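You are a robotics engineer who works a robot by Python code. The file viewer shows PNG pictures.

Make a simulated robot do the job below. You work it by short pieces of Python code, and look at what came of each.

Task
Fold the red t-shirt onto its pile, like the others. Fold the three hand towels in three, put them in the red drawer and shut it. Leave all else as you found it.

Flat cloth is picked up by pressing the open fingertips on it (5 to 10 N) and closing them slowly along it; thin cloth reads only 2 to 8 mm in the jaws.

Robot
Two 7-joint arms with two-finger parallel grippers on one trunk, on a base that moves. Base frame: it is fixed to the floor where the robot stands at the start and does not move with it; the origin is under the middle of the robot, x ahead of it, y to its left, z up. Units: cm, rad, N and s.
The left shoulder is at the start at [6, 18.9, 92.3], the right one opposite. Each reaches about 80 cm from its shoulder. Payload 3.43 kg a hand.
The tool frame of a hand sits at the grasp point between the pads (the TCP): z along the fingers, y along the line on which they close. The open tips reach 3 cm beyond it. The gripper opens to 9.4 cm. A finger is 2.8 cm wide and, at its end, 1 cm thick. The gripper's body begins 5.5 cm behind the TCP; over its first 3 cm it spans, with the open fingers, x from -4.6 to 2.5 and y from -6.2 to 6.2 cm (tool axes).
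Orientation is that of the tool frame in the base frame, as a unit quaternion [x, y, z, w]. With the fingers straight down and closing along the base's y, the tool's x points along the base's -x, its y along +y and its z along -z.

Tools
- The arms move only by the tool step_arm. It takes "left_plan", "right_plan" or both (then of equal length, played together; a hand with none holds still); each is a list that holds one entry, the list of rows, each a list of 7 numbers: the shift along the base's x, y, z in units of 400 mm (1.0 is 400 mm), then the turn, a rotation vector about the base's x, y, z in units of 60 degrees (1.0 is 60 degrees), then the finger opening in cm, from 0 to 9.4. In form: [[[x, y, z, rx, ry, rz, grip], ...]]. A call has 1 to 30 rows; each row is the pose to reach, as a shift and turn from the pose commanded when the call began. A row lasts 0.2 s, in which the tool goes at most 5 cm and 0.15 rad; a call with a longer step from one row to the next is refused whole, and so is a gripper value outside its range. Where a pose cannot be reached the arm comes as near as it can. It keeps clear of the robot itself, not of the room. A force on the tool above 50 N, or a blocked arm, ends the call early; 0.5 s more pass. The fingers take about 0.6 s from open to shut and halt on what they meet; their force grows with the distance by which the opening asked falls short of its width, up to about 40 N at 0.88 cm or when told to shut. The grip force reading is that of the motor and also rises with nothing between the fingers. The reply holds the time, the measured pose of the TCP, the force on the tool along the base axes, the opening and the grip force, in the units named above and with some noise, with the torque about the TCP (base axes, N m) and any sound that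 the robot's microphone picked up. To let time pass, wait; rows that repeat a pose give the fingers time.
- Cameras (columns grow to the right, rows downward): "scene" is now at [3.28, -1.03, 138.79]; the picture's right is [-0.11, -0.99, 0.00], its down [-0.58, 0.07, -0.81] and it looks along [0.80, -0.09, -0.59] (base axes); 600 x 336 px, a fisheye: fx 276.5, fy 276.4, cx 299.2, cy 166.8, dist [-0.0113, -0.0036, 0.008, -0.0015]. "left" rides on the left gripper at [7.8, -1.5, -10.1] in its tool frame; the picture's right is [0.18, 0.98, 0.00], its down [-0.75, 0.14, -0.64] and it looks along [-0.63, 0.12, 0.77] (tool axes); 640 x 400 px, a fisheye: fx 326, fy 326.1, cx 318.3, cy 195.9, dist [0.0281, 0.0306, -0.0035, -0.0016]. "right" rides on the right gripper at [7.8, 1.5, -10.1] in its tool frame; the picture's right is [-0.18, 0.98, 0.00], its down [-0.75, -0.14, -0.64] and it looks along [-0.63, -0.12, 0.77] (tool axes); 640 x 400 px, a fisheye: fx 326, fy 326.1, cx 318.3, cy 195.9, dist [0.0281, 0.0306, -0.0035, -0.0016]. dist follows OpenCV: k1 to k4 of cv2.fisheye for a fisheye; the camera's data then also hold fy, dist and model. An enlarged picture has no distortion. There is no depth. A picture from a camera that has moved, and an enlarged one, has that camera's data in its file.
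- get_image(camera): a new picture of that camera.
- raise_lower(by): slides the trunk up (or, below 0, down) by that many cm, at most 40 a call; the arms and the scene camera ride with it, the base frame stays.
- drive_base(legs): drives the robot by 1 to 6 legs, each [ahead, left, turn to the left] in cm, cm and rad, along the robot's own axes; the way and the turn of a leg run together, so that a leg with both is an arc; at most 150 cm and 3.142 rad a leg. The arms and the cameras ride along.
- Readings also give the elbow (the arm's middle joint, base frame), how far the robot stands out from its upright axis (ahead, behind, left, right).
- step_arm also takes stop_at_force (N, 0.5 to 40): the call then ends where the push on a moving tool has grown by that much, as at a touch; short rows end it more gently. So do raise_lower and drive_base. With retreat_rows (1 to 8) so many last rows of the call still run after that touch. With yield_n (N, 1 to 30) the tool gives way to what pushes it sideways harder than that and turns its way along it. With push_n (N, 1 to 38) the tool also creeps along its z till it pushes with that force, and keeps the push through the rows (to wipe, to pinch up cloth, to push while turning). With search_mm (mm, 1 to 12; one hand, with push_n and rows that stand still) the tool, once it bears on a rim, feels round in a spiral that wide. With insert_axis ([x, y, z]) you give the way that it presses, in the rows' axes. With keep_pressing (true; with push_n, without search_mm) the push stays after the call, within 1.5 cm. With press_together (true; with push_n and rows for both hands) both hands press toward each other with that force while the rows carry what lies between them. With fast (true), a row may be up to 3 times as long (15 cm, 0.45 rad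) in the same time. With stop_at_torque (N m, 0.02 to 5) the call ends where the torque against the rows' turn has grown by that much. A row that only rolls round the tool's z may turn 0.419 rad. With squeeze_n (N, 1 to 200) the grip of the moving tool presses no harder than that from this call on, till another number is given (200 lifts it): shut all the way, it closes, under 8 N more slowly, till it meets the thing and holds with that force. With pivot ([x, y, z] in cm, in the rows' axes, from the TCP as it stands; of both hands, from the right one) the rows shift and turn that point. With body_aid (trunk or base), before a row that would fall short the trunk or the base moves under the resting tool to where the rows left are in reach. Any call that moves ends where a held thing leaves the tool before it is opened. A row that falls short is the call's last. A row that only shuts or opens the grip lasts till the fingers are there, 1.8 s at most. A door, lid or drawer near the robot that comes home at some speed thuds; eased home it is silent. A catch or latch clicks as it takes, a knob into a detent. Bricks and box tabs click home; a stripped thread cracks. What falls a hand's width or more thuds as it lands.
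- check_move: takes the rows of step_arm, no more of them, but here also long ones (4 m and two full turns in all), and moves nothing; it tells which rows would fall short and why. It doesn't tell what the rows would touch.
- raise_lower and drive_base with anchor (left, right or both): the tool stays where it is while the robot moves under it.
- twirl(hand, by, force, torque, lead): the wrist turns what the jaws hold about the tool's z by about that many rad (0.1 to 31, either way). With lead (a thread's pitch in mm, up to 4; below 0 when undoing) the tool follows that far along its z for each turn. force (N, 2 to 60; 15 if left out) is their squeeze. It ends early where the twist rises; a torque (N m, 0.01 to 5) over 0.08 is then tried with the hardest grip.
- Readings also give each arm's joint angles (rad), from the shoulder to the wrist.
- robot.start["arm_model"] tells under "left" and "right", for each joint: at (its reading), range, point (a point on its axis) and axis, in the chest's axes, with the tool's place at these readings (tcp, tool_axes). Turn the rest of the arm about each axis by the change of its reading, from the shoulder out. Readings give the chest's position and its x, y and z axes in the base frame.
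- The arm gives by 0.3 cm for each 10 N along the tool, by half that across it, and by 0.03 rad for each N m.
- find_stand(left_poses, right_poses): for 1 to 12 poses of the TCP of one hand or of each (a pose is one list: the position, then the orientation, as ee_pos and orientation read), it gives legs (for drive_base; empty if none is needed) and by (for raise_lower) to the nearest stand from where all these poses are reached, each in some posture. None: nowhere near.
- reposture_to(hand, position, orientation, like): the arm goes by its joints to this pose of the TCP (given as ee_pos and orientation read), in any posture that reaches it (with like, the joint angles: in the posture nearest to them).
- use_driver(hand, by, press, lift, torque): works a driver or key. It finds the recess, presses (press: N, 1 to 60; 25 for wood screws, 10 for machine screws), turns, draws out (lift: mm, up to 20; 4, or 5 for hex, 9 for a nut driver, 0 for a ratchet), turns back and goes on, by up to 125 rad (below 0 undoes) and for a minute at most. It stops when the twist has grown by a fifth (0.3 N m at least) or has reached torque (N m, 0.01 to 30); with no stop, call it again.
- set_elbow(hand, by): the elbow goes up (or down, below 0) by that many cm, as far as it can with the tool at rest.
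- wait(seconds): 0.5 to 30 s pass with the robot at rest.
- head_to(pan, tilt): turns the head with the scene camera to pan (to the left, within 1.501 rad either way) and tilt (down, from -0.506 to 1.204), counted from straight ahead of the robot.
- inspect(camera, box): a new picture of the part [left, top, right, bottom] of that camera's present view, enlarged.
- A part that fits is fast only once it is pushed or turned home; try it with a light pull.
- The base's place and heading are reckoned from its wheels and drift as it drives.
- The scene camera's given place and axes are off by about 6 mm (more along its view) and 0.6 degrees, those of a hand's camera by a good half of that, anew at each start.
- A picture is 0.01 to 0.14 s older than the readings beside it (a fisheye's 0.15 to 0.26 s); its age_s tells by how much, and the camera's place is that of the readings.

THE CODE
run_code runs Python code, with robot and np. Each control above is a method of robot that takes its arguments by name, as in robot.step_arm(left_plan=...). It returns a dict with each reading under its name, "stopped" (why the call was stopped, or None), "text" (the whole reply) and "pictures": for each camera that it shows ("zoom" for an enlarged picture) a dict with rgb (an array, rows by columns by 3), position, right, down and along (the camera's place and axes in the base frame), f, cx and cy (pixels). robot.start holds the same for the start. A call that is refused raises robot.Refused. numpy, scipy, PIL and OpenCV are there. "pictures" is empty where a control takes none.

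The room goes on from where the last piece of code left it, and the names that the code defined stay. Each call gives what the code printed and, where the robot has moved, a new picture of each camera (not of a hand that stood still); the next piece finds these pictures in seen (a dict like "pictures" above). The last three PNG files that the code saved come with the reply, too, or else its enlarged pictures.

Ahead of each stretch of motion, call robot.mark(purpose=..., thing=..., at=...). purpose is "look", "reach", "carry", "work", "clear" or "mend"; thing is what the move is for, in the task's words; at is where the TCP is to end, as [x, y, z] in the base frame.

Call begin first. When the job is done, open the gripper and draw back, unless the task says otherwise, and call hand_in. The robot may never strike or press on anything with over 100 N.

Request:
begin()

```text
The code runs in /workdir/runs/start0.
t: 0.0
left_ee_pos: [39.75, 11.95, 88.9]
left_orientation: [-0.003, 1.0, 0.001, 0.002]
left_wrist_force: [0.0, 0.0, 0.0]
left_torque: [0.0, 0.0, 0.0]
left_finger_gap: 9.41
left_grip_force: 0.1
left_joint angles: [-0.204, 0.12, 0.192, 1.866, -0.003, 0.956, 0.211]
left_elbow: [15.92, 16.79, 122.09]
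right_ee_pos: [30.81, -16.23, 88.39]
right_orientation: [-0.001, 1.0, 0.003, -0.002]
right_wrist_force: [0.0, 0.0, 0.0]
right_torque: [0.0, 0.0, 0.0]
right_finger_gap: 9.41
right_grip_force: 0.2
right_joint angles: [-0.105, -0.161, 0.223, 2.203, 0.007, 0.88, 0.098]
right_elbow: [7.9, -18.69, 123.6]
trunk travel left (down, up): [-49.5, 49.5]
robot x, y, heading: [-0.48, 0.24, 0.001]
stands out: [44.0, 23.0, 27.0, 26.0]
chest position: [0.08, -0.01, 92.2]
chest axes: [[1.0, 0.0, -0.0008], [0.0, 1.0, 0.0001], [0.0008, -0.0001, 1.0]]
head pan, tilt: [-0.11, 0.628]
at 0 s; pictures: scene, right, left
```

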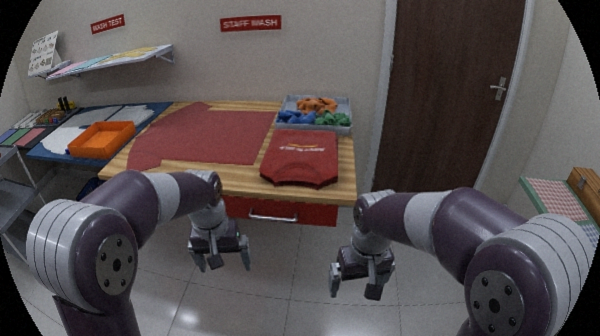

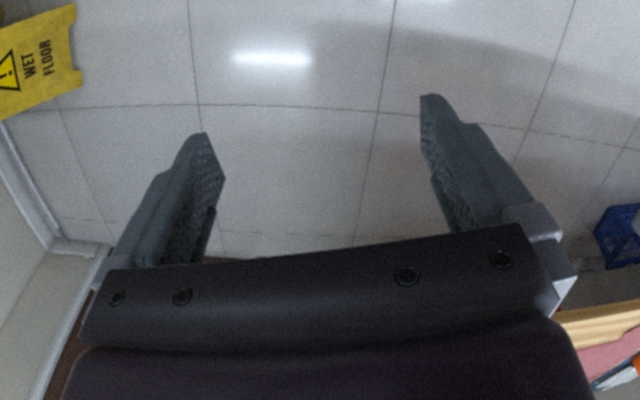

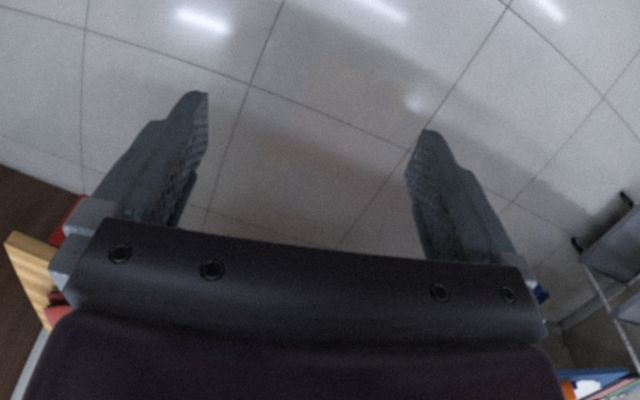

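```python
import os, json, time
from PIL import Image
print(robot.start.keys())
print(robot.start['text'])
print({k:(v if k!='rgb' else v.shape) for k,v in robot.start['pictures']['scene'].items()})
print(robot.start['arm_model'])
print([a for a in dir(robot) if not a.startswith('_')])
r=robot.inspect(camera='scene',box=[100,70,380,240])
print(r['text'])
print({k:(v if k!='rgb' else v.shape) for k,v in r['pictures']['zoom'].items()})
r=robot.inspect(camera='scene',box=[480,130,600,260])
r=robot.inspect(camera='scene',box=[0,0,200,180])
```

```text
dict_keys(['stopped', 'text', 't', 'left_ee_pos', 'left_orientation', 'left_wrist_force', 'left_torque', 'left_finger_gap', 'left_grip_force', 'left_joint angles', 'left_elbow', 'right_ee_pos', 'right_orientation', 'right_wrist_force', 'right_torque', 'right_finger_gap', 'right_grip_force', 'right_joint angles', 'right_elbow', 'trunk travel left (down, up)', 'robot x, y, heading', 'stands out', 'chest position', 'chest axes', 'head pan, tilt', 'pictures', 'arm_model'])
t: 0.0
left_ee_pos: [39.75, 11.95, 88.9]
left_orientation: [-0.003, 1.0, 0.001, 0.002]
left_wrist_force: [0.0, 0.0, 0.0]
left_torque: [0.0, 0.0, 0.0]
left_finger_gap: 9.41
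left_grip_force: 0.1
left_joint angles: [-0.204, 0.12, 0.192, 1.866, -0.003, 0.956, 0.211]
left_elbow: [15.92, 16.79, 122.09]
right_ee_pos: [30.81, -16.23, 88.39]
right_orientation: [-0.001, 1.0, 0.003, -0.002]
right_wrist_force: [0.0, 0.0, 0.0]
right_torque: [0.0, 0.0, 0.0]
right_finger_gap: 9.41
right_grip_force: 0.2
right_joint angles: [-0.105, -0.161, 0.223, 2.203, 0.007, 0.88, 0.098]
right_elbow: [7.9, -18.69, 123.6]
trunk travel left (down, up): [-49.5, 49.5]
robot x, y, heading: [-0.48, 0.24, 0.001]
stands out: [44.0, 23.0, 27.0, 26.0]
chest position: [0.08, -0.01, 92.2]
chest axes: [[1.0, 0.0, -0.0008], [0.0, 1.0, 0.0001], [0.0008, -0.0001, 1.0]]
head pan, tilt: [-0.11, 0.628]
{'position': array([  3.28,  -1.03, 138.79]), 'right': array([-0.1104, -0.9939,  0.    ]), 'down': array([-0.5847,  0.065 , -0.8087]), 'along': array([ 0.8037, -0.0892, -0.5883]), 'f': 276.5, 'cx': 299.2, 'cy': 166.8, 'fy': 276.4, 'dist': array([-0.0113, -0.0036,  0.008 , -0.0015]), 'model': 'fisheye', 'age_s': 0.174, 'rgb': (336, 600, 3)}
{'left': {'at': [-0.2042, 0.12025, 0.19129, 1.86663, -0.00297, 0.95696, 0.21136], 'range': [[-2.25147, 2.25147], [-0.31416, 2.70526], [-0.45379, 1.65806], [0.03491, 2.56563], [-2.86234, 2.86234], [-2.00713, 0.95993], [-3.00197, 3.00197]], 'point': [[5.94, 18.89, -9.96], [5.93, 18.9, 0.04], [7.78, 18.51, 15.81], [15.77, 16.86, 29.86], [24.67, 15.01, 27.78], [39.47, 11.95, 17.29], [39.52, 11.96, 10.29]], 'axis': [[-0.0008, 0.0001, 1.0], [0.2027, 0.9792, 0.0], [0.2027, 0.9792, 0.0], [0.2027, 0.9792, 0.0], [-0.8046, 0.1665, 0.5701], [0.2044, 0.9789, 0.0025], [-0.0076, -0.001, 1.0]], 'slides': [False, False, False, False, False, False, False], 'tcp': [39.62, 11.97, -3.21], 'tool_axes': [[-1.0, -0.0054, -0.0076], [-0.0055, 1.0, 0.0009], [0.0076, 0.001, -1.0]]},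 'right': {'at': [-0.10402, -0.16092, 0.2227, 2.20208, 0.00663, 0.87982, 0.09826], 'range': [[-2.25147, 2.25147], [-0.31416, 2.70526], [-0.45379, 1.65806], [0.03491, 2.56563], [-2.86234, 2.86234], [-2.00713, 0.95993], [-3.00197, 3.00197]], 'point': [[5.94, -18.87, -9.95], [5.93, -18.87, 0.05], [3.39, -19.13, 15.72], [7.79, -18.67, 31.35], [16.62, -17.75, 28.5], [30.7, -16.28, 16.76], [30.69, -16.25, 9.76]], 'axis': [[0.0008, -0.0001, -1.0], [-0.1038, 0.9946, -0.0002], [-0.1038, 0.9946, -0.0002], [-0.1038, 0.9946, -0.0002], [0.7656, 0.0798, -0.6383], [-0.0996, 0.995, 0.0049], [-0.0018, 0.0048, -1.0]], 'slides': [False, False, False, False, False, False, False], 'tcp': [30.67, -16.18, -3.74], 'tool_axes': [[-1.0, -0.0016, 0.0018], [-0.0016, 1.0, 0.0048], [-0.0018, 0.0048, -1.0]]}}
['Refused', 'start']
1.73 times; it has an f, cx and cy of its own
{'position': array([  3.28,  -1.03, 138.79]), 'right': array([-0.1104, -0.9939,  0.    ]), 'down': array([-0.5847,  0.065 , -0.8087]), 'along': array([ 0.8037, -0.0892, -0.5883]), 'f': 478.7, 'cx': 449.0, 'cy': 328.6, 'age_s': 0.174, 'rgb': (600, 600, 3)}
at 0 s; pictures: 002_zoom.png, 003_zoom.png, 004_zoom.png
```

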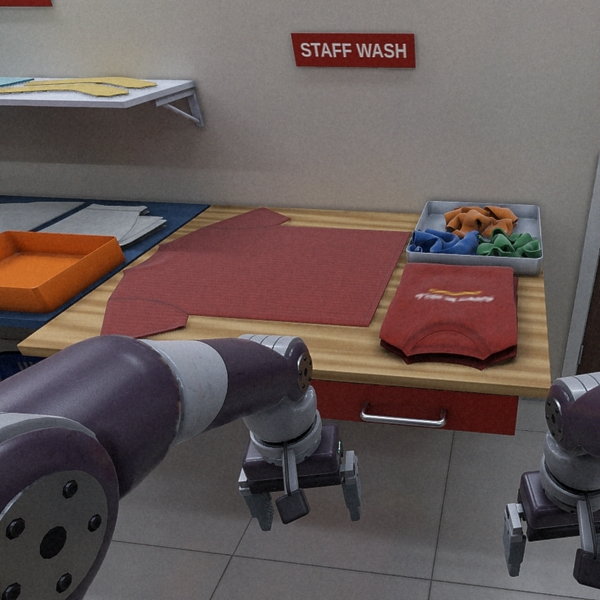

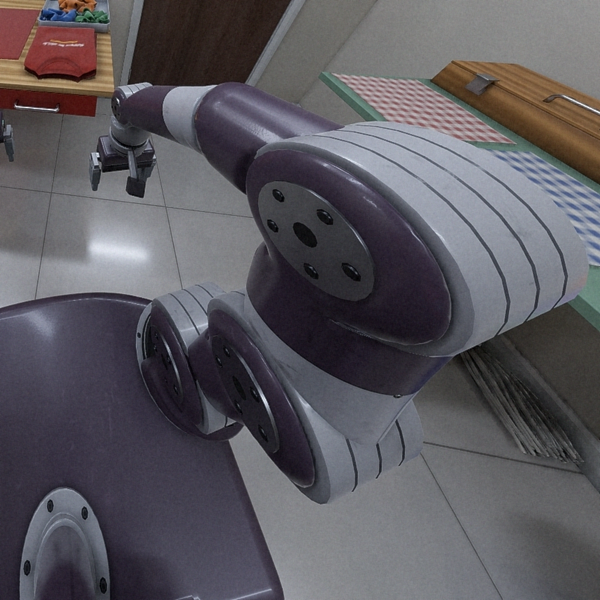

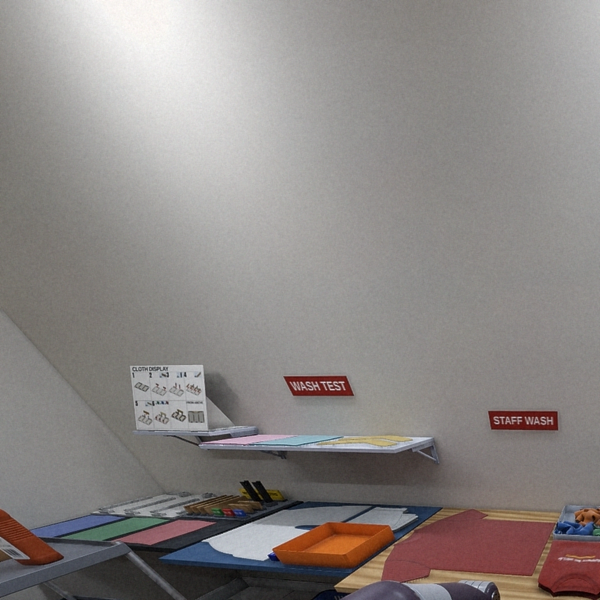

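```python
r1=robot.inspect(camera='scene',box=[265,80,365,140])
r2=robot.inspect(camera='scene',box=[250,115,360,200])
r3=robot.inspect(camera='scene',box=[110,85,290,195])
print(os.listdir('.'))
```

```text
['now.json', '.link', '.new', '.mark', '.shown', 'printed.txt', 'pics']
at 0 s; pictures: 005_zoom.png, 006_zoom.png, 007_zoom.png
```

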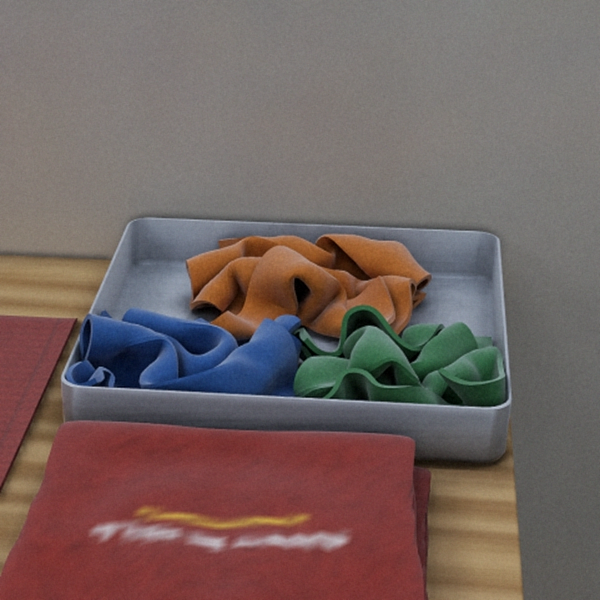

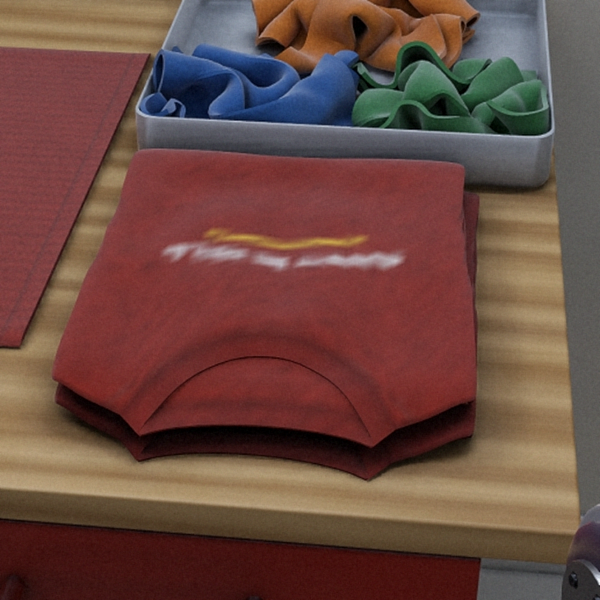

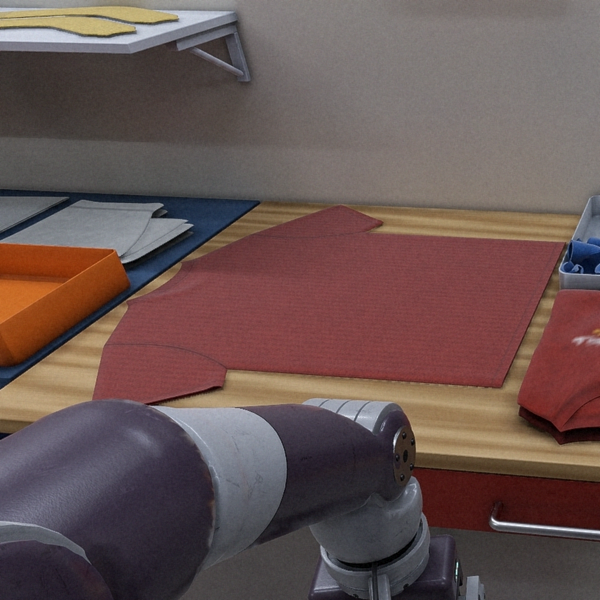

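```python
lib = r'''
import numpy as np, cv2, os, pickle
from PIL import Image, ImageDraw
from scipy.spatial.transform import Rotation as Rot
def ray(c,u,v):
    u=np.asarray(u,float);v=np.asarray(v,float)
    x=(u-c['cx'])/c['f']; y=(v-c['cy'])/c.get('fy',c['f'])
    if c.get('model')=='fisheye':
        k=c['dist']; td=np.hypot(x,y); th=td.copy()
        for _ in range(12):
            t2=th*th
            th=th-(th*(1+k[0]*t2+k[1]*t2**2+k[2]*t2**3+k[3]*t2**4)-td)/(1+3*k[0]*t2+5*k[1]*t2**2+7*k[2]*t2**3+9*k[3]*t2**4)
        s=np.sin(th)/np.maximum(td,1e-9); X=x*s;Y=y*s;Z=np.cos(th)
    else:
        n=np.sqrt(x*x+y*y+1);X=x/n;Y=y/n;Z=1/n
    return X[...,None]*np.array(c['right'])+Y[...,None]*np.array(c['down'])+Z[...,None]*np.array(c['along'])
def onz(c,u,v,z):
    d=ray(c,u,v);p=np.array(c['position']);t=(z-p[2])/d[...,2]
    return p+d*t[...,None]
def onx(c,u,v,x):
    d=ray(c,u,v);p=np.array(c['position']);t=(x-p[0])/d[...,0]
    return p+d*t[...,None]
def proj(c,P):
    P=np.asarray(P,float)-np.array(c['position'])
    X=P@np.array(c['right']);Y=P@np.array(c['down']);Z=P@np.array(c['along'])
    if c.get('model')=='fisheye':
        k=c['dist'];r=np.hypot(X,Y);th=np.arctan2(r,Z);t2=th*th
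        td=th*(1+k[0]*t2+k[1]*t2**2+k[2]*t2**3+k[3]*t2**4)
        s=td/np.maximum(r,1e-9)
        u=c['cx']+c['f']*X*s;v=c['cy']+c.get('fy',c['f'])*Y*s
        bad=th>1.5
    else:
        u=c['cx']+c['f']*X/Z;v=c['cy']+c['f']*Y/Z
        bad=Z<=0
    u=np.where(bad,-1e4,u);v=np.where(bad,-1e4,v)
    return np.stack([u,v],-1)
def tri(obs):
    A=np.zeros((3,3));b=np.zeros(3);L=[]
    for c,u,v in obs:
        d=ray(c,u,v);M=np.eye(3)-np.outer(d,d);A+=M;b+=M@np.array(c['position']);L.append((M,np.array(c['position'])))
    P=np.linalg.solve(A,b)
    return P,[round(float(np.linalg.norm(M@(P-p))),2) for M,p in L]
def ortho_arr(c,z,xr,yr,s=8):
    xs=np.arange(xr[1],xr[0],-1/s);ys=np.arange(yr[1],yr[0],-1/s)
    Y,X=np.meshgrid(ys,xs);P=np.stack([X,Y,np.full_like(X,z)],-1)
    uv=proj(c,P).astype(np.float32)
    im=cv2.remap(np.ascontiguousarray(c['rgb']).astype(np.uint8),uv[...,0],uv[...,1],cv2.INTER_CUBIC)
    h,w=c['rgb'].shape[:2]
    ok=(uv[...,0]>=0)&(uv[...,0]<=w-1)&(uv[...,1]>=0)&(uv[...,1]<=h-1)
    return im,ok
def ortho(cs,z,xr,yr,s=8,name='o.png',grid=10,gain=1.0,pts=None):
    if isinstance(cs,dict): cs=[cs]
    out=None
    for c in cs:
        im,ok=ortho_arr(c,z,xr,yr,s)
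        if out is None: out=np.zeros_like(im)
        out[ok]=im[ok]
    out=np.clip(out*float(gain),0,255).astype(np.uint8)
    I=Image.fromarray(out);D=ImageDraw.Draw(I,'RGBA')
    if grid:
        for x in np.arange(np.ceil(xr[0]/grid)*grid,xr[1],grid):
            v=(xr[1]-x)*s;D.line([(0,v),(I.width,v)],fill=(255,255,255,60));D.text((2,v-11),'%g'%x,fill=(255,255,0,255))
        for y in np.arange(np.ceil(yr[0]/grid)*grid,yr[1],grid):
            u=(yr[1]-y)*s;D.line([(u,0),(u,I.height)],fill=(255,255,255,60));D.text((u+2,2),'%g'%y,fill=(0,255,255,255))
    if pts is not None:
        for p in pts:
            u=(yr[1]-p[1])*s;v=(xr[1]-p[0])*s;D.ellipse([u-3,v-3,u+3,v+3],outline=(0,255,0,255))
    I.save(name);return out
def save(c,name,box=None,k=1,gain=1.0):
    a=np.clip(c['rgb']*float(gain),0,255).astype(np.uint8)
    I=Image.fromarray(a)
    if box: I=I.crop(box)
    if k!=1: I=I.resize((int(I.width*k),int(I.height*k)),Image.BICUBIC)
    I.save(name)
'''
open('lib.py','w').write(lib); exec(lib)
np.set_printoptions(precision=2,suppress=True,linewidth=160)
S0=robot.start['pictures']
z1,z2,z3=[r['pictures']['zoom'] for r in (r1,r2,r3)]
save(S0['left'],'a.png',box=(0,180,120,360),k=5)
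ortho(S0['scene'],75,(55,175),(-50,110),s=6,name='b.png')
```

```text
at 0 s; pictures: a.png, b.png
```

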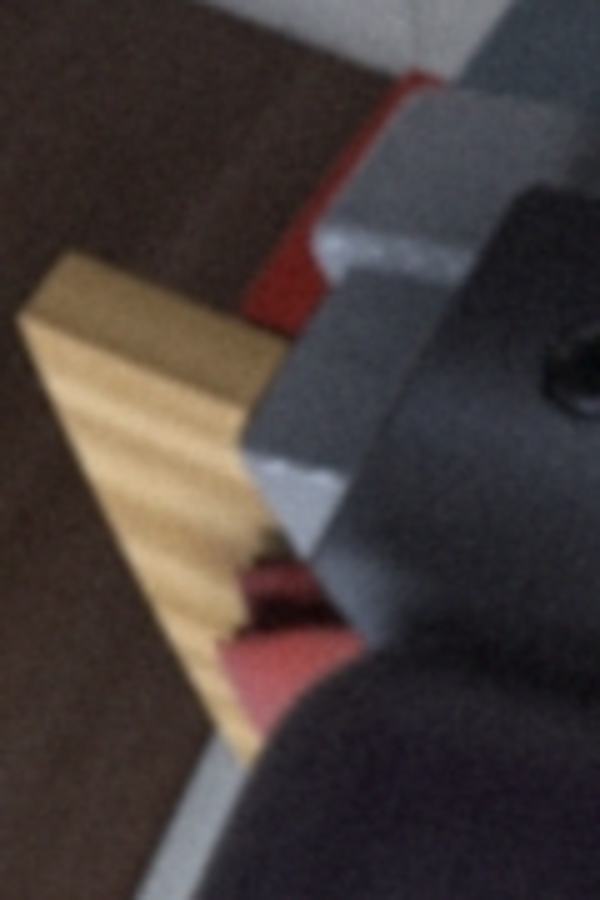

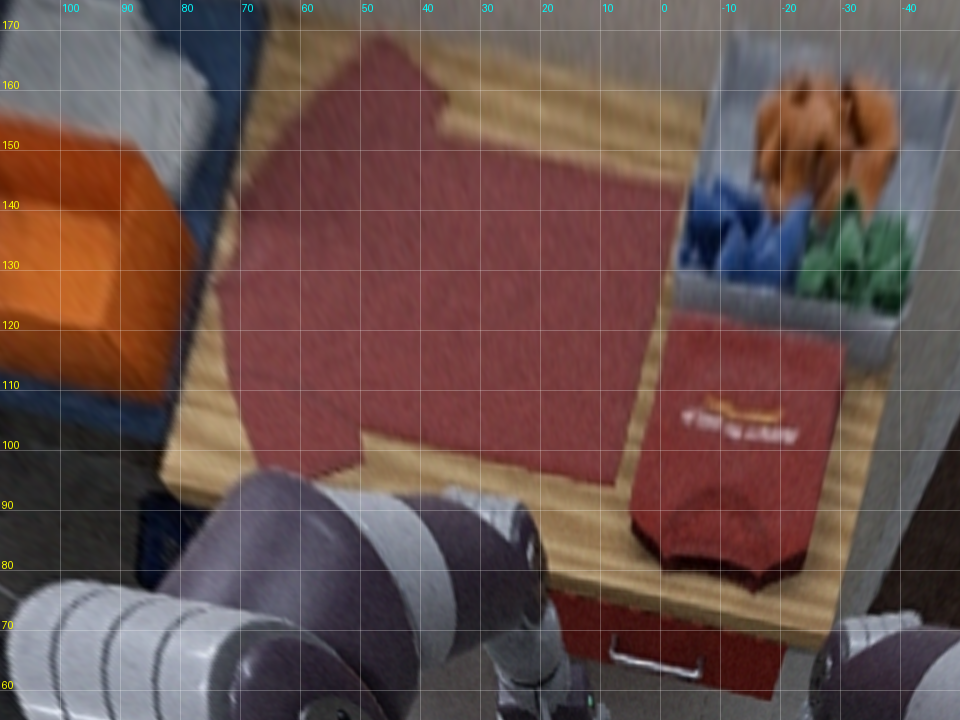

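```python
P,e=tri([(S0['left'],(18)/5-0.4,180+318/5-0.4),(z2,577,524)])
print(P,e)
P,e=tri([(S0['left'],(70)/5-0.4,180+252/5-0.4),(z2,571,562)])
print(P,e)
P,e=tri([(S0['left'],(412)/5-0.4,180+68/5-0.4),(S0['scene'],337,226)])
print(P,e)
r=robot.inspect(camera='scene',box=[200,170,380,250]); z4=r['pictures']['zoom']
r=robot.inspect(camera='scene',box=[0,90,170,260]); z5=r['pictures']['zoom']
r=robot.inspect(camera='scene',box=[20,20,110,90]); z6=r['pictures']['zoom']
```

```text
[ 65.28 -26.55  78.9 ] [0.27, 0.27]
[ 64.96 -26.33  76.36] [0.08, 0.08]
[ 67.36 -21.82  64.45] [0.03, 0.03]
at 0 s; pictures: 008_zoom.png, 009_zoom.png, 010_zoom.png
```

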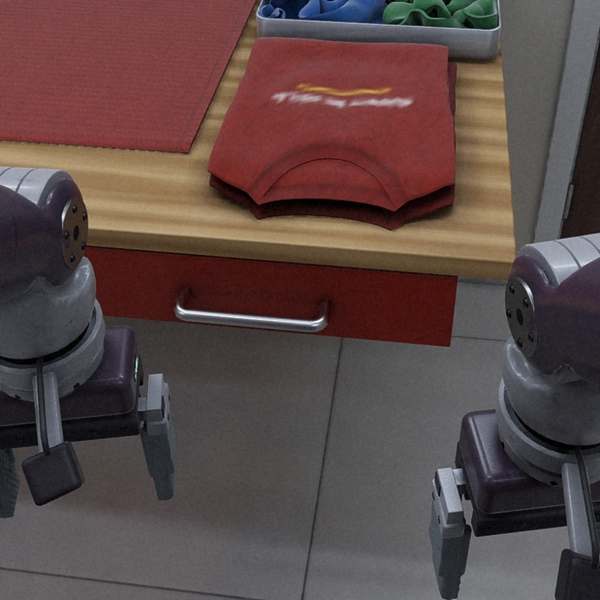

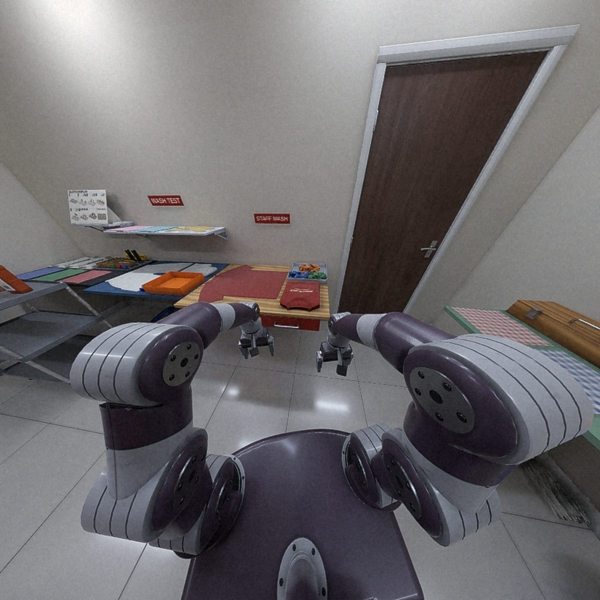

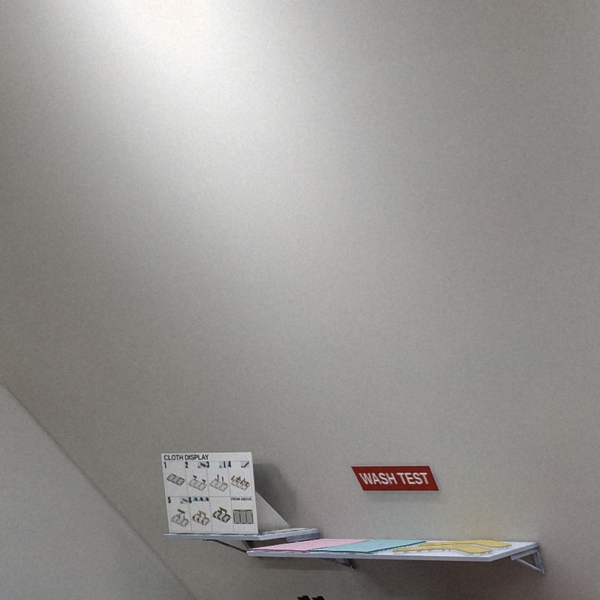

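```python
ZT=79.0
z0=robot.inspect(camera='scene',box=[100,70,380,240])['pictures']['zoom']
for n,c,u,v in [('near right',z2,577,524),('near edge',z2,0,488),('near left',z0,18,345),('far left',z0,210,205),('far edge',z0,420,212),('right edge',z2,556,180),('far left z3',z3,261,202),('far z3',z3,578,215),('nl z3',z3,0,392)]:
    print(n,onz(c,u,v,ZT))
```

```text
near right [ 65.55 -26.5   79.  ]
near edge [72.61  7.78 79.  ]
near left [88.99 77.38 79.  ]
far left [162.37  60.45  79.  ]
far edge [148.86  -7.88  79.  ]
right edge [106.2  -36.39  79.  ]
far left z3 [161.97  60.08  79.  ]
far z3 [147.33  -7.39  79.  ]
nl z3 [94.   75.99 79.  ]
at 0 s; pictures: 011_zoom.png
```

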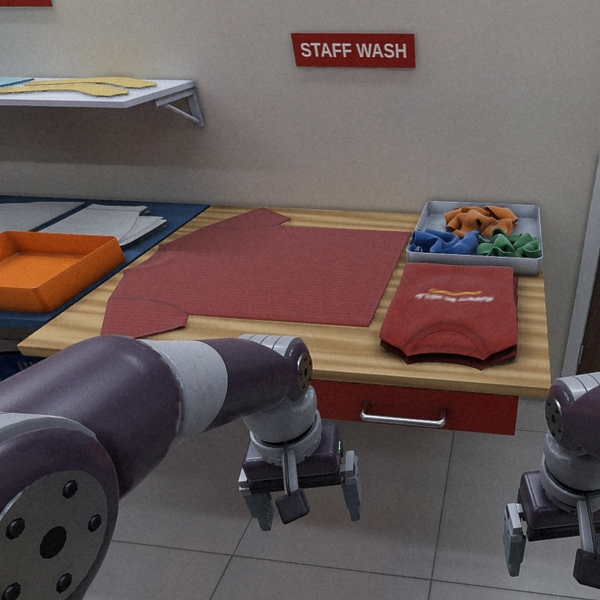

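```python
lib2=r'''
def Rz(a): return np.array([[np.cos(a),-np.sin(a),0],[np.sin(a),np.cos(a),0],[0,0,1.]])
def toT(p): return (np.asarray(p,float)-TF['o'])@Rz(TF['a'])
def toB(p): return np.asarray(p,float)@Rz(TF['a']).T+TF['o']
def camT(c):
    d=dict(c);d['position']=toT(c['position'])
    for k in('right','down','along'): d[k]=np.asarray(c[k])@Rz(TF['a'])
    return d
'''
open('lib2.py','w').write(lib2); exec(lib2)
TF={'o':np.array([65.55,-26.5,0]),'a':-0.222}
ortho([camT(S0['scene']),camT(z0),camT(z3),camT(z2),camT(z1)],ZT,(-10,85),(-10,115),s=8,name='b.png',gain=1.3)
print(toT([0,0,0]))
```

```text
[-69.78  11.42   0.  ]
at 0 s; pictures: b.png
```

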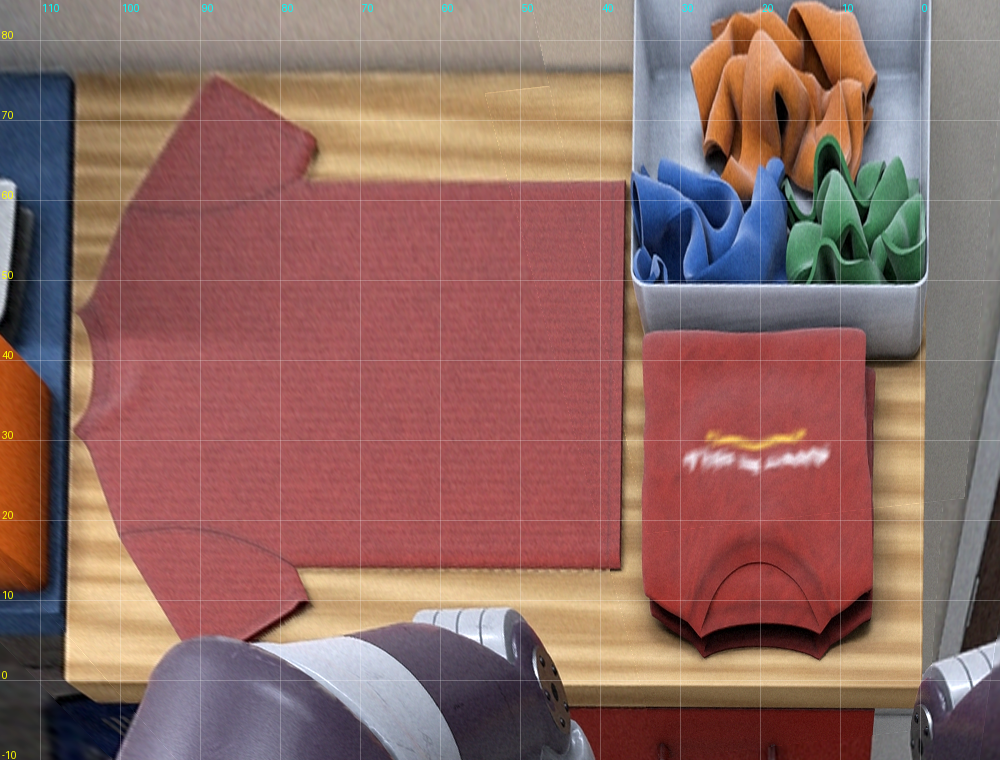

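```python
def quatT(yaw=0,pitch=0,roll=0):
    # tool down closing along table Y, yaw about z; pitch>0 leans the fingertips toward +X (table)
    R0=np.array([[-1,0,0],[0,1,0],[0,0,-1.]])
    R=Rot.from_rotvec([0,-pitch,0]).as_matrix()@Rot.from_rotvec([roll,0,0]).as_matrix()@Rz(yaw)@R0
    return Rot.from_matrix(Rz(TF['a'])@R).as_quat()
for pitch in (0,0.3,0.6):
    q=list(quatT(0,pitch))
    r=robot.find_stand(left_poses=[list(toB([68,85,82]))+q],right_poses=[list(toB([60,42,82]))+q])
    print(pitch,r['text'])
r=robot.inspect(camera='right',box=[0,0,640,400]); w1=r['pictures']['zoom']; print(r['text'],w1['f'],w1['cx'],w1['cy'])
r=robot.inspect(camera='left',box=[0,0,640,400]); w2=r['pictures']['zoom']; print(r['text'],w2['f'],w2['cx'],w2['cy'])
```

```text
0 legs: [[90.0, 37.5, 0.0], [0.0, 0.0, -0.262]]
by: 10.0
0.3 legs: [[90.0, 37.5, 0.0], [0.0, 0.0, -0.262]]
by: 10.0
0.6 legs: [[82.5, 30.0, 0.0], [0.0, 0.0, -0.262]]
by: 10.0
0.61 times; it has an f, cx and cy of its own 197.7 316.6 314.3
0.61 times; it has an f, cx and cy of its own 197.7 316.6 314.3
at 0 s; pictures: scene, 015_zoom.png, 016_zoom.png
```

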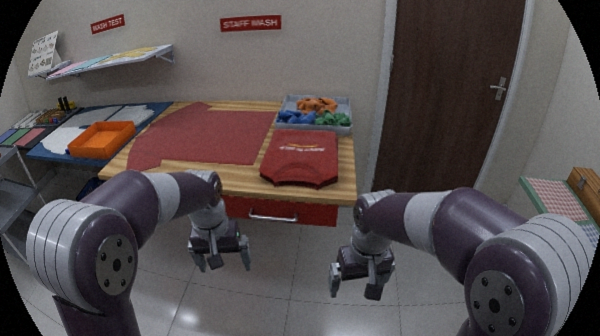

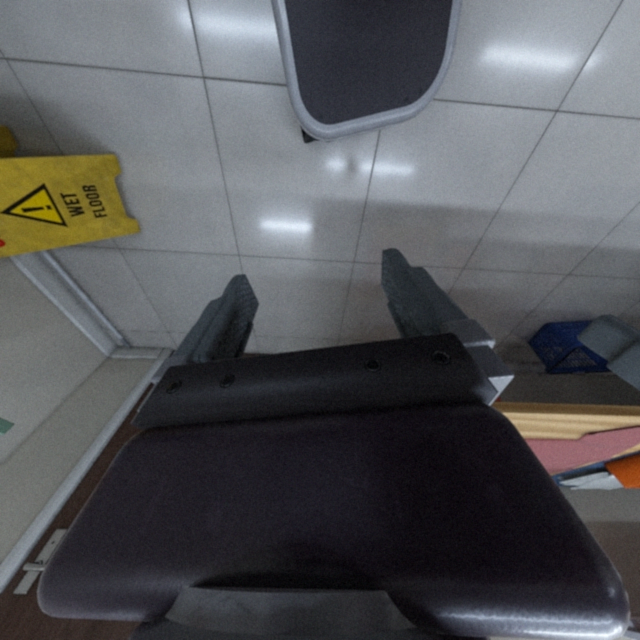

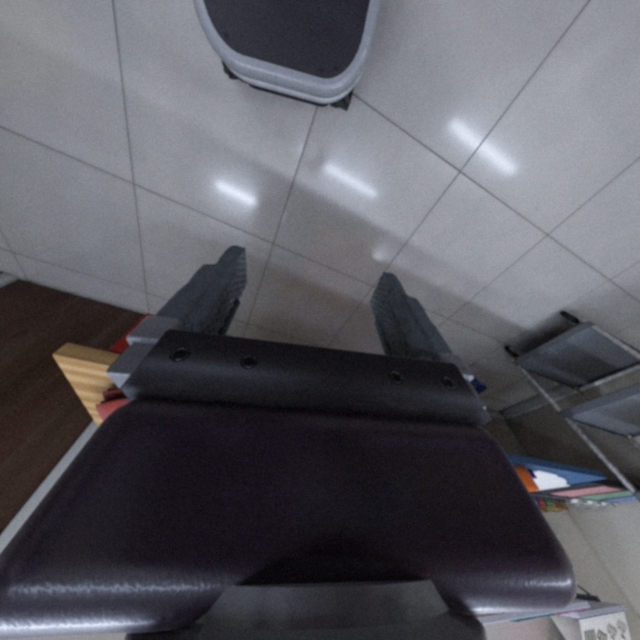

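```python
print('base front L corner',tri([(w1,430,98),(w2,340,90)]))
print('base front R corner',tri([(w1,322,134),(w2,232,66)]))
for z in (0,15,30):
    print(z,[onz(w2,u,v,z)[:2] for u,v in [(290,86),(200,0),(378,0)]])
print('crate T',[toT(onz(w1,u,v,0)) for u,v in [(545,322),(528,340),(585,322)]])
print('sign T',[toT(onz(w1,u,v,0)) for u,v in [(118,155),(138,232),(10,130)]])
for cam,b in (('left',[0,0,200,120]),('right',[440,0,640,120])):
    try:
        r=robot.inspect(camera=cam,box=b); c=r['pictures']['zoom']; print(r['text'],c['f'],c['cx'],c['cy'])
    except Exception as e: print(e)
```

```text
base front L corner (array([19.37, 14.5 , 27.04]), [1.08, 1.08])
base front R corner (array([ 20.33, -12.46,  22.58]), [0.61, 0.61])
0 [array([18.36, -0.92]), array([  7.21, -27.29]), array([-2.23, 21.61])]
15 [array([20.43,  0.81]), array([ 10.96, -21.57]), array([ 2.95, 19.93])]
30 [array([22.49,  2.54]), array([ 14.72, -15.84]), array([ 8.14, 18.25])]
crate T [array([ 38.81, 159.49,   0.  ]), array([ 56.39, 160.71,   0.  ]), array([ 37.91, 186.65,   0.  ])]
sign T [array([-39.94, -74.1 ,   0.  ]), array([-10.94, -81.76,  -0.  ]), array([ -45.7 , -108.86,    0.  ])]
1.64 times; it has an f, cx and cy of its own 535.7 845.7 646.0
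1.62 times; it has an f, cx and cy of its own 526.9 -209.0 643.2
at 0 s; pictures: 018_zoom.png, 019_zoom.png
```

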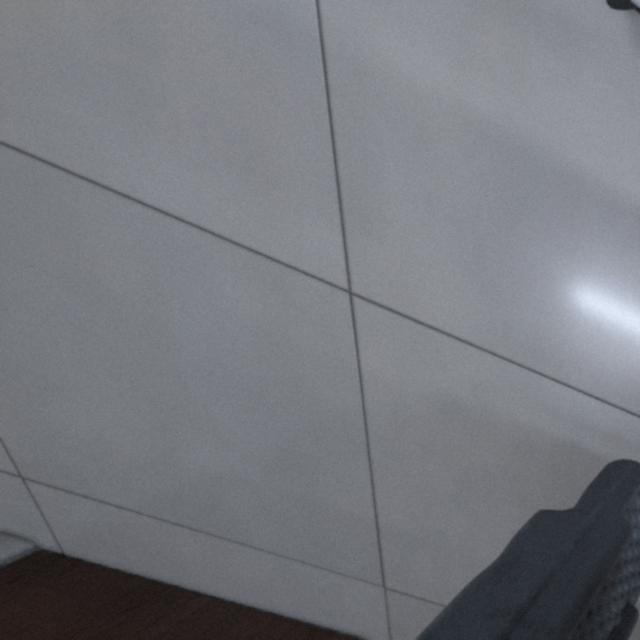

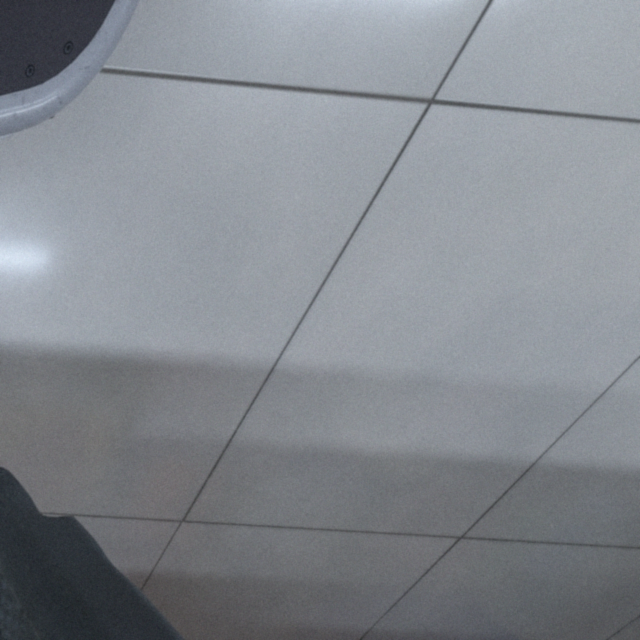

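```python
for cam,b in (('right',[0,0,640,40]),('left',[0,0,640,40])):
    try:
        r=robot.inspect(camera=cam,box=b); c=r['pictures']['zoom']; print(r['text'],c['f'],c['cx'],c['cy'])
        globals()['w_'+cam]=c
    except Exception as e: print(e)
```

```text
0.62 times; it has an f, cx and cy of its own 200.6 316.6 430.1
0.62 times; it has an f, cx and cy of its own 200.6 316.6 430.1
at 0 s; pictures: 020_zoom.png, 021_zoom.png
```

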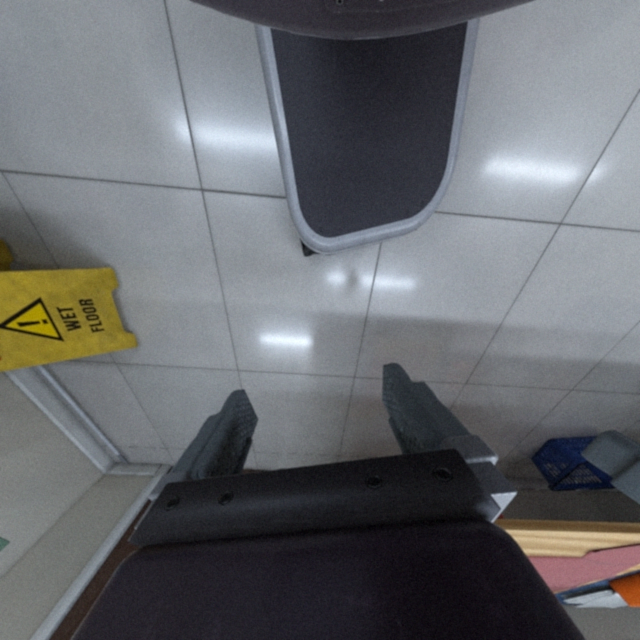

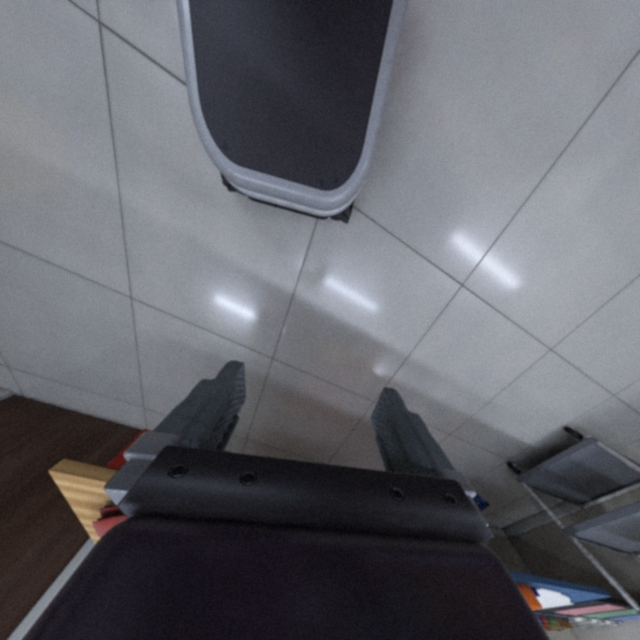

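```python
print(w_right['position'],w_left['position'])
print('deck seen to', onz(w_right,370,42,25), onz(w_left,290,0,25))
for z in (70,75,80,85): print(z,onz(w_right,360,40,z),onz(w_right,200,5,z),onz(w_right,520,3,z))
print('chest top front by scene z5')
for z in (100,105,110,115): print(z,onz(z5,310,430,z),onz(z5,190,570,z),onz(z5,420,570,z))
print(z5['f'],z5['cx'],z5['cy'])
lib3=r'''
from scipy.optimize import least_squares
AM=robot.start['arm_model']
def fk(h,q,full=False):
    m=AM[h];R=np.eye(3);t=np.zeros(3);pts=[]
    for i in range(7):
        p=np.array(m['point'][i]);a=np.array(m['axis'][i]);a=a/np.linalg.norm(a)
        pts.append(R@p+t)
        Ri=Rot.from_rotvec(a*(q[i]-m['at'][i])).as_matrix()
        t=t+R@(p-Ri@p);R=R@Ri
    P=R@np.array(m['tcp'])+t;A=R@np.array(m['tool_axes']).T
    return (P,A,pts) if full else (P,A)
def ik(h,P,A,q0=None,w=0.02):
    m=AM[h];rg=np.array(m['range']);q0=np.array(m['at']) if q0 is None else np.array(q0)
    q0=np.clip(q0,rg[:,0]+0.011,rg[:,1]-0.011)
    def f(q):
        p,a=fk(h,q);return np.r_[p-P,30*Rot.from_matrix(a@A.T).as_rotvec(),w*(q-q0)]
    s=least_squares(f,q0,bounds=(rg[:,0]+0.01,rg[:,1]-0.01),max_nfev=60)
    r=f(s.x);return s.x,np.linalg.norm(r[:3]),np.linalg.norm(r[3:6])/30
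def RT(yaw=0,pitch=0,roll=0):
    R0=np.array([[-1,0,0],[0,1,0],[0,0,-1.]])
    return Rot.from_rotvec([0,-pitch,0]).as_matrix()@Rot.from_rotvec([roll,0,0]).as_matrix()@Rz(yaw)@R0
'''
open('lib3.py','w').write(lib3); exec(lib3)
for pitch in (0,0.3,0.6,0.9):
    for dz in (-10,-20,-30,-40):
        ok=[x for x in range(14,90,3) if ik('left',np.array([x,19,dz]),RT(0,pitch))[1]<0.2 and ik('left',np.array([x,19,dz]),RT(0,pitch))[2]<0.02]
        print(pitch,dz,ok[:1],ok[-1:])
```

```text
[ 23.03 -14.85  98.46] [31.99 10.52 99.03]
deck seen to [-5.93  0.87 25.  ] [-0.77 -0.31 25.  ]
70 [11.61 -9.45 70.  ] [  8.5  -19.92  70.  ] [12.31  1.13 70.  ]
75 [ 13.62 -10.4   75.  ] [ 11.06 -19.03  75.  ] [14.19 -1.68 75.  ]
80 [ 15.62 -11.35  80.  ] [ 13.61 -18.14  80.  ] [16.07 -4.48 80.  ]
85 [ 17.63 -12.3   85.  ] [ 16.16 -17.25  85.  ] [17.96 -7.29 85.  ]
chest top front by scene z5
100 [ 10.56  -3.96 100.  ] [ -1.03  13.7  100.  ] [ -4.3  -15.78 100.  ]
105 [  9.62  -3.58 105.  ] [ -0.47  11.8  105.  ] [ -3.33 -13.88 105.  ]
110 [  8.68  -3.2  110.  ] [  0.08   9.9  110.  ] [ -2.35 -11.98 110.  ]
115 [  7.74  -2.82 115.  ] [  0.64   8.   115.  ] [ -1.37 -10.08 115.  ]
139.9 299.8 299.8
0 -10 [23] [50]
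0 -20 [17] [59]
0 -30 [14] [62]
0 -40 [14] [59]
0.3 -10 [29] [65]
0.3 -20 [23] [68]
0.3 -30 [14] [68]
0.3 -40 [14] [68]
0.6 -10 [35] [74]
0.6 -20 [26] [77]
0.6 -30 [14] [74]
0.6 -40 [14] [71]
0.9 -10 [35] [80]
0.9 -20 [17] [80]
0.9 -30 [20] [77]
0.9 -40 [17] [74]
at 0 s; pictures: none, as the robot has not moved
```

```python
lib4=r'''
from scipy.interpolate import PchipInterpolator, CubicSpline
from scipy.spatial.transform import Slerp
def upd(r):
    global ST
    if 'left_ee_pos' in r or 'right_ee_pos' in r:
        ST={**ST,**{k:v for k,v in r.items() if k!='pictures'}}
    return r
def pose(h):
    return toT(ST[h+'_ee_pos']), Rz(-TF['a'])@Rot.from_quat(ST[h+'_orientation']).as_matrix()
def basepose():
    x,y,a=ST['robot x, y, heading'];p=toT([x,y,0]);return np.array([p[0],p[1],a-TF['a']])
def show(r=None):
    if r is not None and r.get('stopped'): print('STOPPED:',r['stopped'])
    for h in('left','right'):
        p,R=pose(h);print(h,'p',p,'z-ax',R[:,2],'y-ax',R[:,1],'F',np.array(ST[h+'_wrist_force']),'gap',ST[h+'_finger_gap'],'gf',ST[h+'_grip_force'])
    print('t',ST['t'],'base',basepose(),'chest z',ST['chest position'][2])
    if r is not None:
        for l in r['text'].split('\n'):
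            if not any(l.startswith(k) for k in ('t:','left_','right_','trunk travel','robot x','stands out','chest ','head pan')): print('  >',l)
GR={'left':9.4,'right':9.4}
def sample(W,v=3.5,w=0.12,n=None,ease=True,smooth='pchip'):
    # W: {hand:[(p,R,g),...]} same count; the present pose is put in front
    K={}
    for h,wp in W.items():
        p,R=pose(h);seq=[(p,R,GR[h])]
        for a in wp:
            pp=seq[-1][0] if a[0] is None else np.array(a[0],float)
            RR=seq[-1][1] if a[1] is None else a[1]
            gg=seq[-1][2] if a[2] is None else a[2]
            seq.append((pp,RR,gg))
        K[h]=seq
    m=len(next(iter(K.values())))
    d=np.zeros(m)
    for i in range(1,m):
        d[i]=d[i-1]+max(1e-3,*[max(np.linalg.norm(s[i][0]-s[i-1][0])/v,Rot.from_matrix(s[i][1]@s[i-1][1].T).magnitude()/w,abs(s[i][2]-s[i-1][2])/2.5) for s in K.values()])
    N=n or max(2,int(np.ceil(d[-1]+(2 if ease else 0))))
    while True:
        t=np.arange(1,N+1)/N
        if ease:
            a=min(0.4,2.0/N);vv=1/(1-a)
            t=np.where(t<a,vv*t*t/(2*a),np.where(t>1-a,1-vv*(1-t)**2/(2*a),vv*(t-a/2)))
        u=np.clip(t*d[-1],0,d[-1]);out={};ok=True
        for h,s in K.items():
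            F=PchipInterpolator if smooth=='pchip' else (lambda x,y:CubicSpline(x,y,bc_type='natural'))
            P=F(d,np.array([a[0] for a in s]))(u)
            Rs=Slerp(d,Rot.from_matrix(np.array([a[1] for a in s])))(u).as_matrix()
            G=np.interp(u,d,[a[2] for a in s])
            out[h]=list(zip(P,Rs,G))
            PP=np.vstack([s[0][0],P]);RR=Rot.from_matrix(np.concatenate([[s[0][1]],Rs]))
            if np.linalg.norm(np.diff(PP,axis=0),axis=1).max()>4.85 or (RR[1:]*RR[:-1].inv()).magnitude().max()>0.145: ok=False
        if ok: return out
        N+=1
def rows(h,path):
    p0,R0=pose(h);M=Rz(TF['a']);o=[]
    for p,R,g in path:
        o.append([float(x) for x in (*(M@(p-p0)/40),*(M@Rot.from_matrix(R@R0.T).as_rotvec()/(np.pi/3)),np.clip(g,0,9.4))])
    return [o]
def run(paths,quiet=False,**kw):
    N=len(next(iter(paths.values())));k=int(np.ceil(N/30));c=int(np.ceil(N/k))
    for i in range(0,N,c):
        r=upd(robot.step_arm(**{h+'_plan':rows(h,p[i:i+c]) for h,p in paths.items()},**kw))
        for h,p in paths.items(): GR[h]=float(p[i:i+c][-1][2])
        if r.get('stopped'): break
    if not quiet: show(r)
    return r
def check(paths):
    N=len(next(iter(paths.values())));idx=np.unique(np.round(np.linspace(0,N-1,min(N,30))).astype(int))
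    r=robot.check_move(**{h+'_plan':rows(h,[p[i] for i in idx]) for h,p in paths.items()});print(N,'rows:',r['text']);return r
def W_(L=None,R=None): return {h:w for h,w in(('left',L),('right',R)) if w is not None}
def move(L=None,R=None,v=3.5,w=0.12,n=None,ease=True,smooth='pchip',dry=False,quiet=False,**kw):
    P=sample(W_(L,R),v,w,n,ease,smooth)
    return check(P) if dry else run(P,quiet=quiet,**kw)
def mark(purpose,thing,at): robot.mark(purpose=purpose,thing=thing,at=[float(x) for x in toB(at)])
def leg_to(X,Y,A,frm=None):
    b=basepose() if frm is None else frm
    d=Rz(-b[2])@np.array([X-b[0],Y-b[1],0]);th=A-b[2]
    if abs(th)>1e-4:
        V=np.array([[np.sin(th),-(1-np.cos(th))],[1-np.cos(th),np.sin(th)]])/th
        d=np.linalg.solve(V,d[:2])
    return [float(d[0]),float(d[1]),float(th)]
def pic(cam): return camT(robot.get_image(camera=cam)['pictures'][cam])
def zoom(cam,box):
    return camT(robot.inspect(camera=cam,box=[int(b) for b in box])['pictures']['zoom'])
def zoomT(cam,P,rad,c=None):
    c=c or pic(cam);P=np.array(P,float)
    uv=proj(c,np.array([P+[a*rad,b*rad,0] for a in(-1,1) for b in(-1,1)]));h,w=c['rgb'].shape[:2]
    b=[max(0,uv[:,0].min()),max(0,uv[:,1].min()),min(w,uv[:,0].max()),min(h,uv[:,1].max())]
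    return zoom(cam,b)
'''
open('lib4.py','w').write(lib4); exec(lib4)
ST={k:v for k,v in robot.start.items() if k!='pictures'}
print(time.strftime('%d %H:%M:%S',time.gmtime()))
show()
mark('reach','red t-shirt',[8,74,109])
r=upd(robot.raise_lower(by=20)); show(r)
lg=leg_to(-33,62,0);print(lg)
r=upd(robot.drive_base(legs=[lg])); show(r)
r=upd(robot.head_to(pan=0,tilt=0.95)); show(r)
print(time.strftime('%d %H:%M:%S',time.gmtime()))
```

```text
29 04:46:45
left p [-33.63  31.83  88.9 ] z-ax [ 0.  0. -1.] y-ax [-0.23  0.97  0.  ] F [0. 0. 0.] gap 9.41 gf 0.1
right p [-36.15   2.37  88.39] z-ax [-0.01  0.   -1.  ] y-ax [-0.22  0.98  0.01] F [0. 0. 0.] gap 9.41 gf 0.2
t 0.0 base [-70.3   11.55   0.22] chest z 92.2
left p [-33.6   31.81 108.81] z-ax [ 0.  0. -1.] y-ax [-0.23  0.97  0.  ] F [ 0.1 -0.3  0.2] gap 9.41 gf 0.1
right p [-36.16   2.37 108.25] z-ax [-0.01  0.   -1.  ] y-ax [-0.22  0.98  0.01] F [-0.3 -0.4 -0.4] gap 9.41 gf 0.1
t 3.0 base [-70.3   11.55   0.22] chest z 112.18
[42.76821622948158, 46.086875366803945, -0.223]
left p [  8.68  73.29 108.86] z-ax [ 0.01  0.   -1.  ] y-ax [0. 1. 0.] F [ 0.  -0.2  0.1] gap 9.41 gf 0.0
right p [ -0.43  45.22 108.35] z-ax [-0.    0.01 -1.  ] y-ax [0.   1.   0.01] F [-0.4 -0.1 -0.2] gap 9.41 gf 0.0
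t 6.9 base [-31.21  61.56  -0.01] chest z 112.19
left p [  8.63  73.26 108.89] z-ax [ 0.01  0.   -1.  ] y-ax [0. 1. 0.] F [ 0.2 -0.1  0. ] gap 9.41 gf 0.0
right p [ -0.47  45.19 108.36] z-ax [-0.    0.01 -1.  ] y-ax [0.   1.   0.01] F [-0.6 -0.1 -0.3] gap 9.41 gf 0.1
t 8.1 base [-31.21  61.57  -0.01] chest z 112.19
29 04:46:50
at 8 s; pictures: scene, right, left
```

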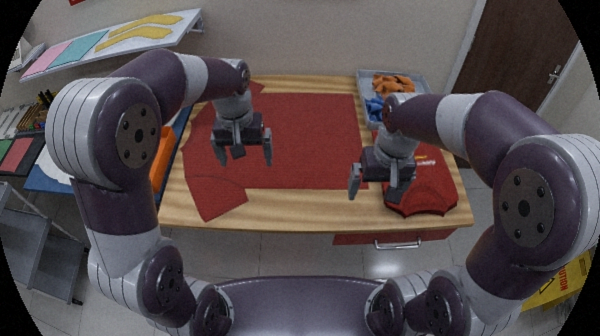

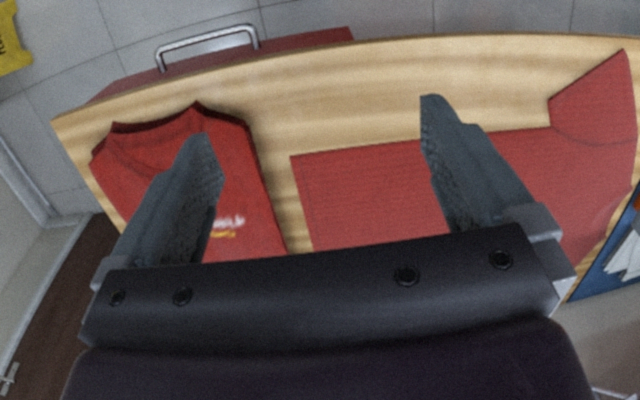

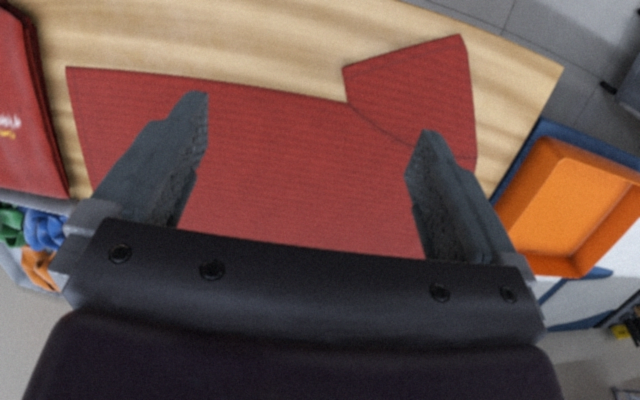

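```python
C={k:camT(v) for k,v in seen.items()}
zs=zoom('scene',[150,60,480,260])
ortho(zs,ZT,(-10,85),(-10,115),s=8,name='a.png',gain=1.3)
ortho(C['left'],ZT,(-10,45),(-10,115),s=8,name='b.png',grid=5)
ortho(C['right'],ZT,(-10,45),(-10,115),s=8,name='c.png',grid=5)
print('hem',tri([(C['left'],66,67),(C['right'],290,156)]))
print('tip',tri([(C['left'],460,34),(C['right'],623,48)]))
print('cuff',tri([(C['left'],342,67),(C['right'],548,99)]))
```

```text
hem (array([16.5 , 37.76, 78.5 ]), [0.45, 0.45])
tip (array([ 4.75, 90.99, 78.5 ]), [0.16, 0.16])
cuff (array([12.52, 77.31, 78.82]), [0.31, 0.31])
at 8 s; pictures: a.png, b.png, c.png
```

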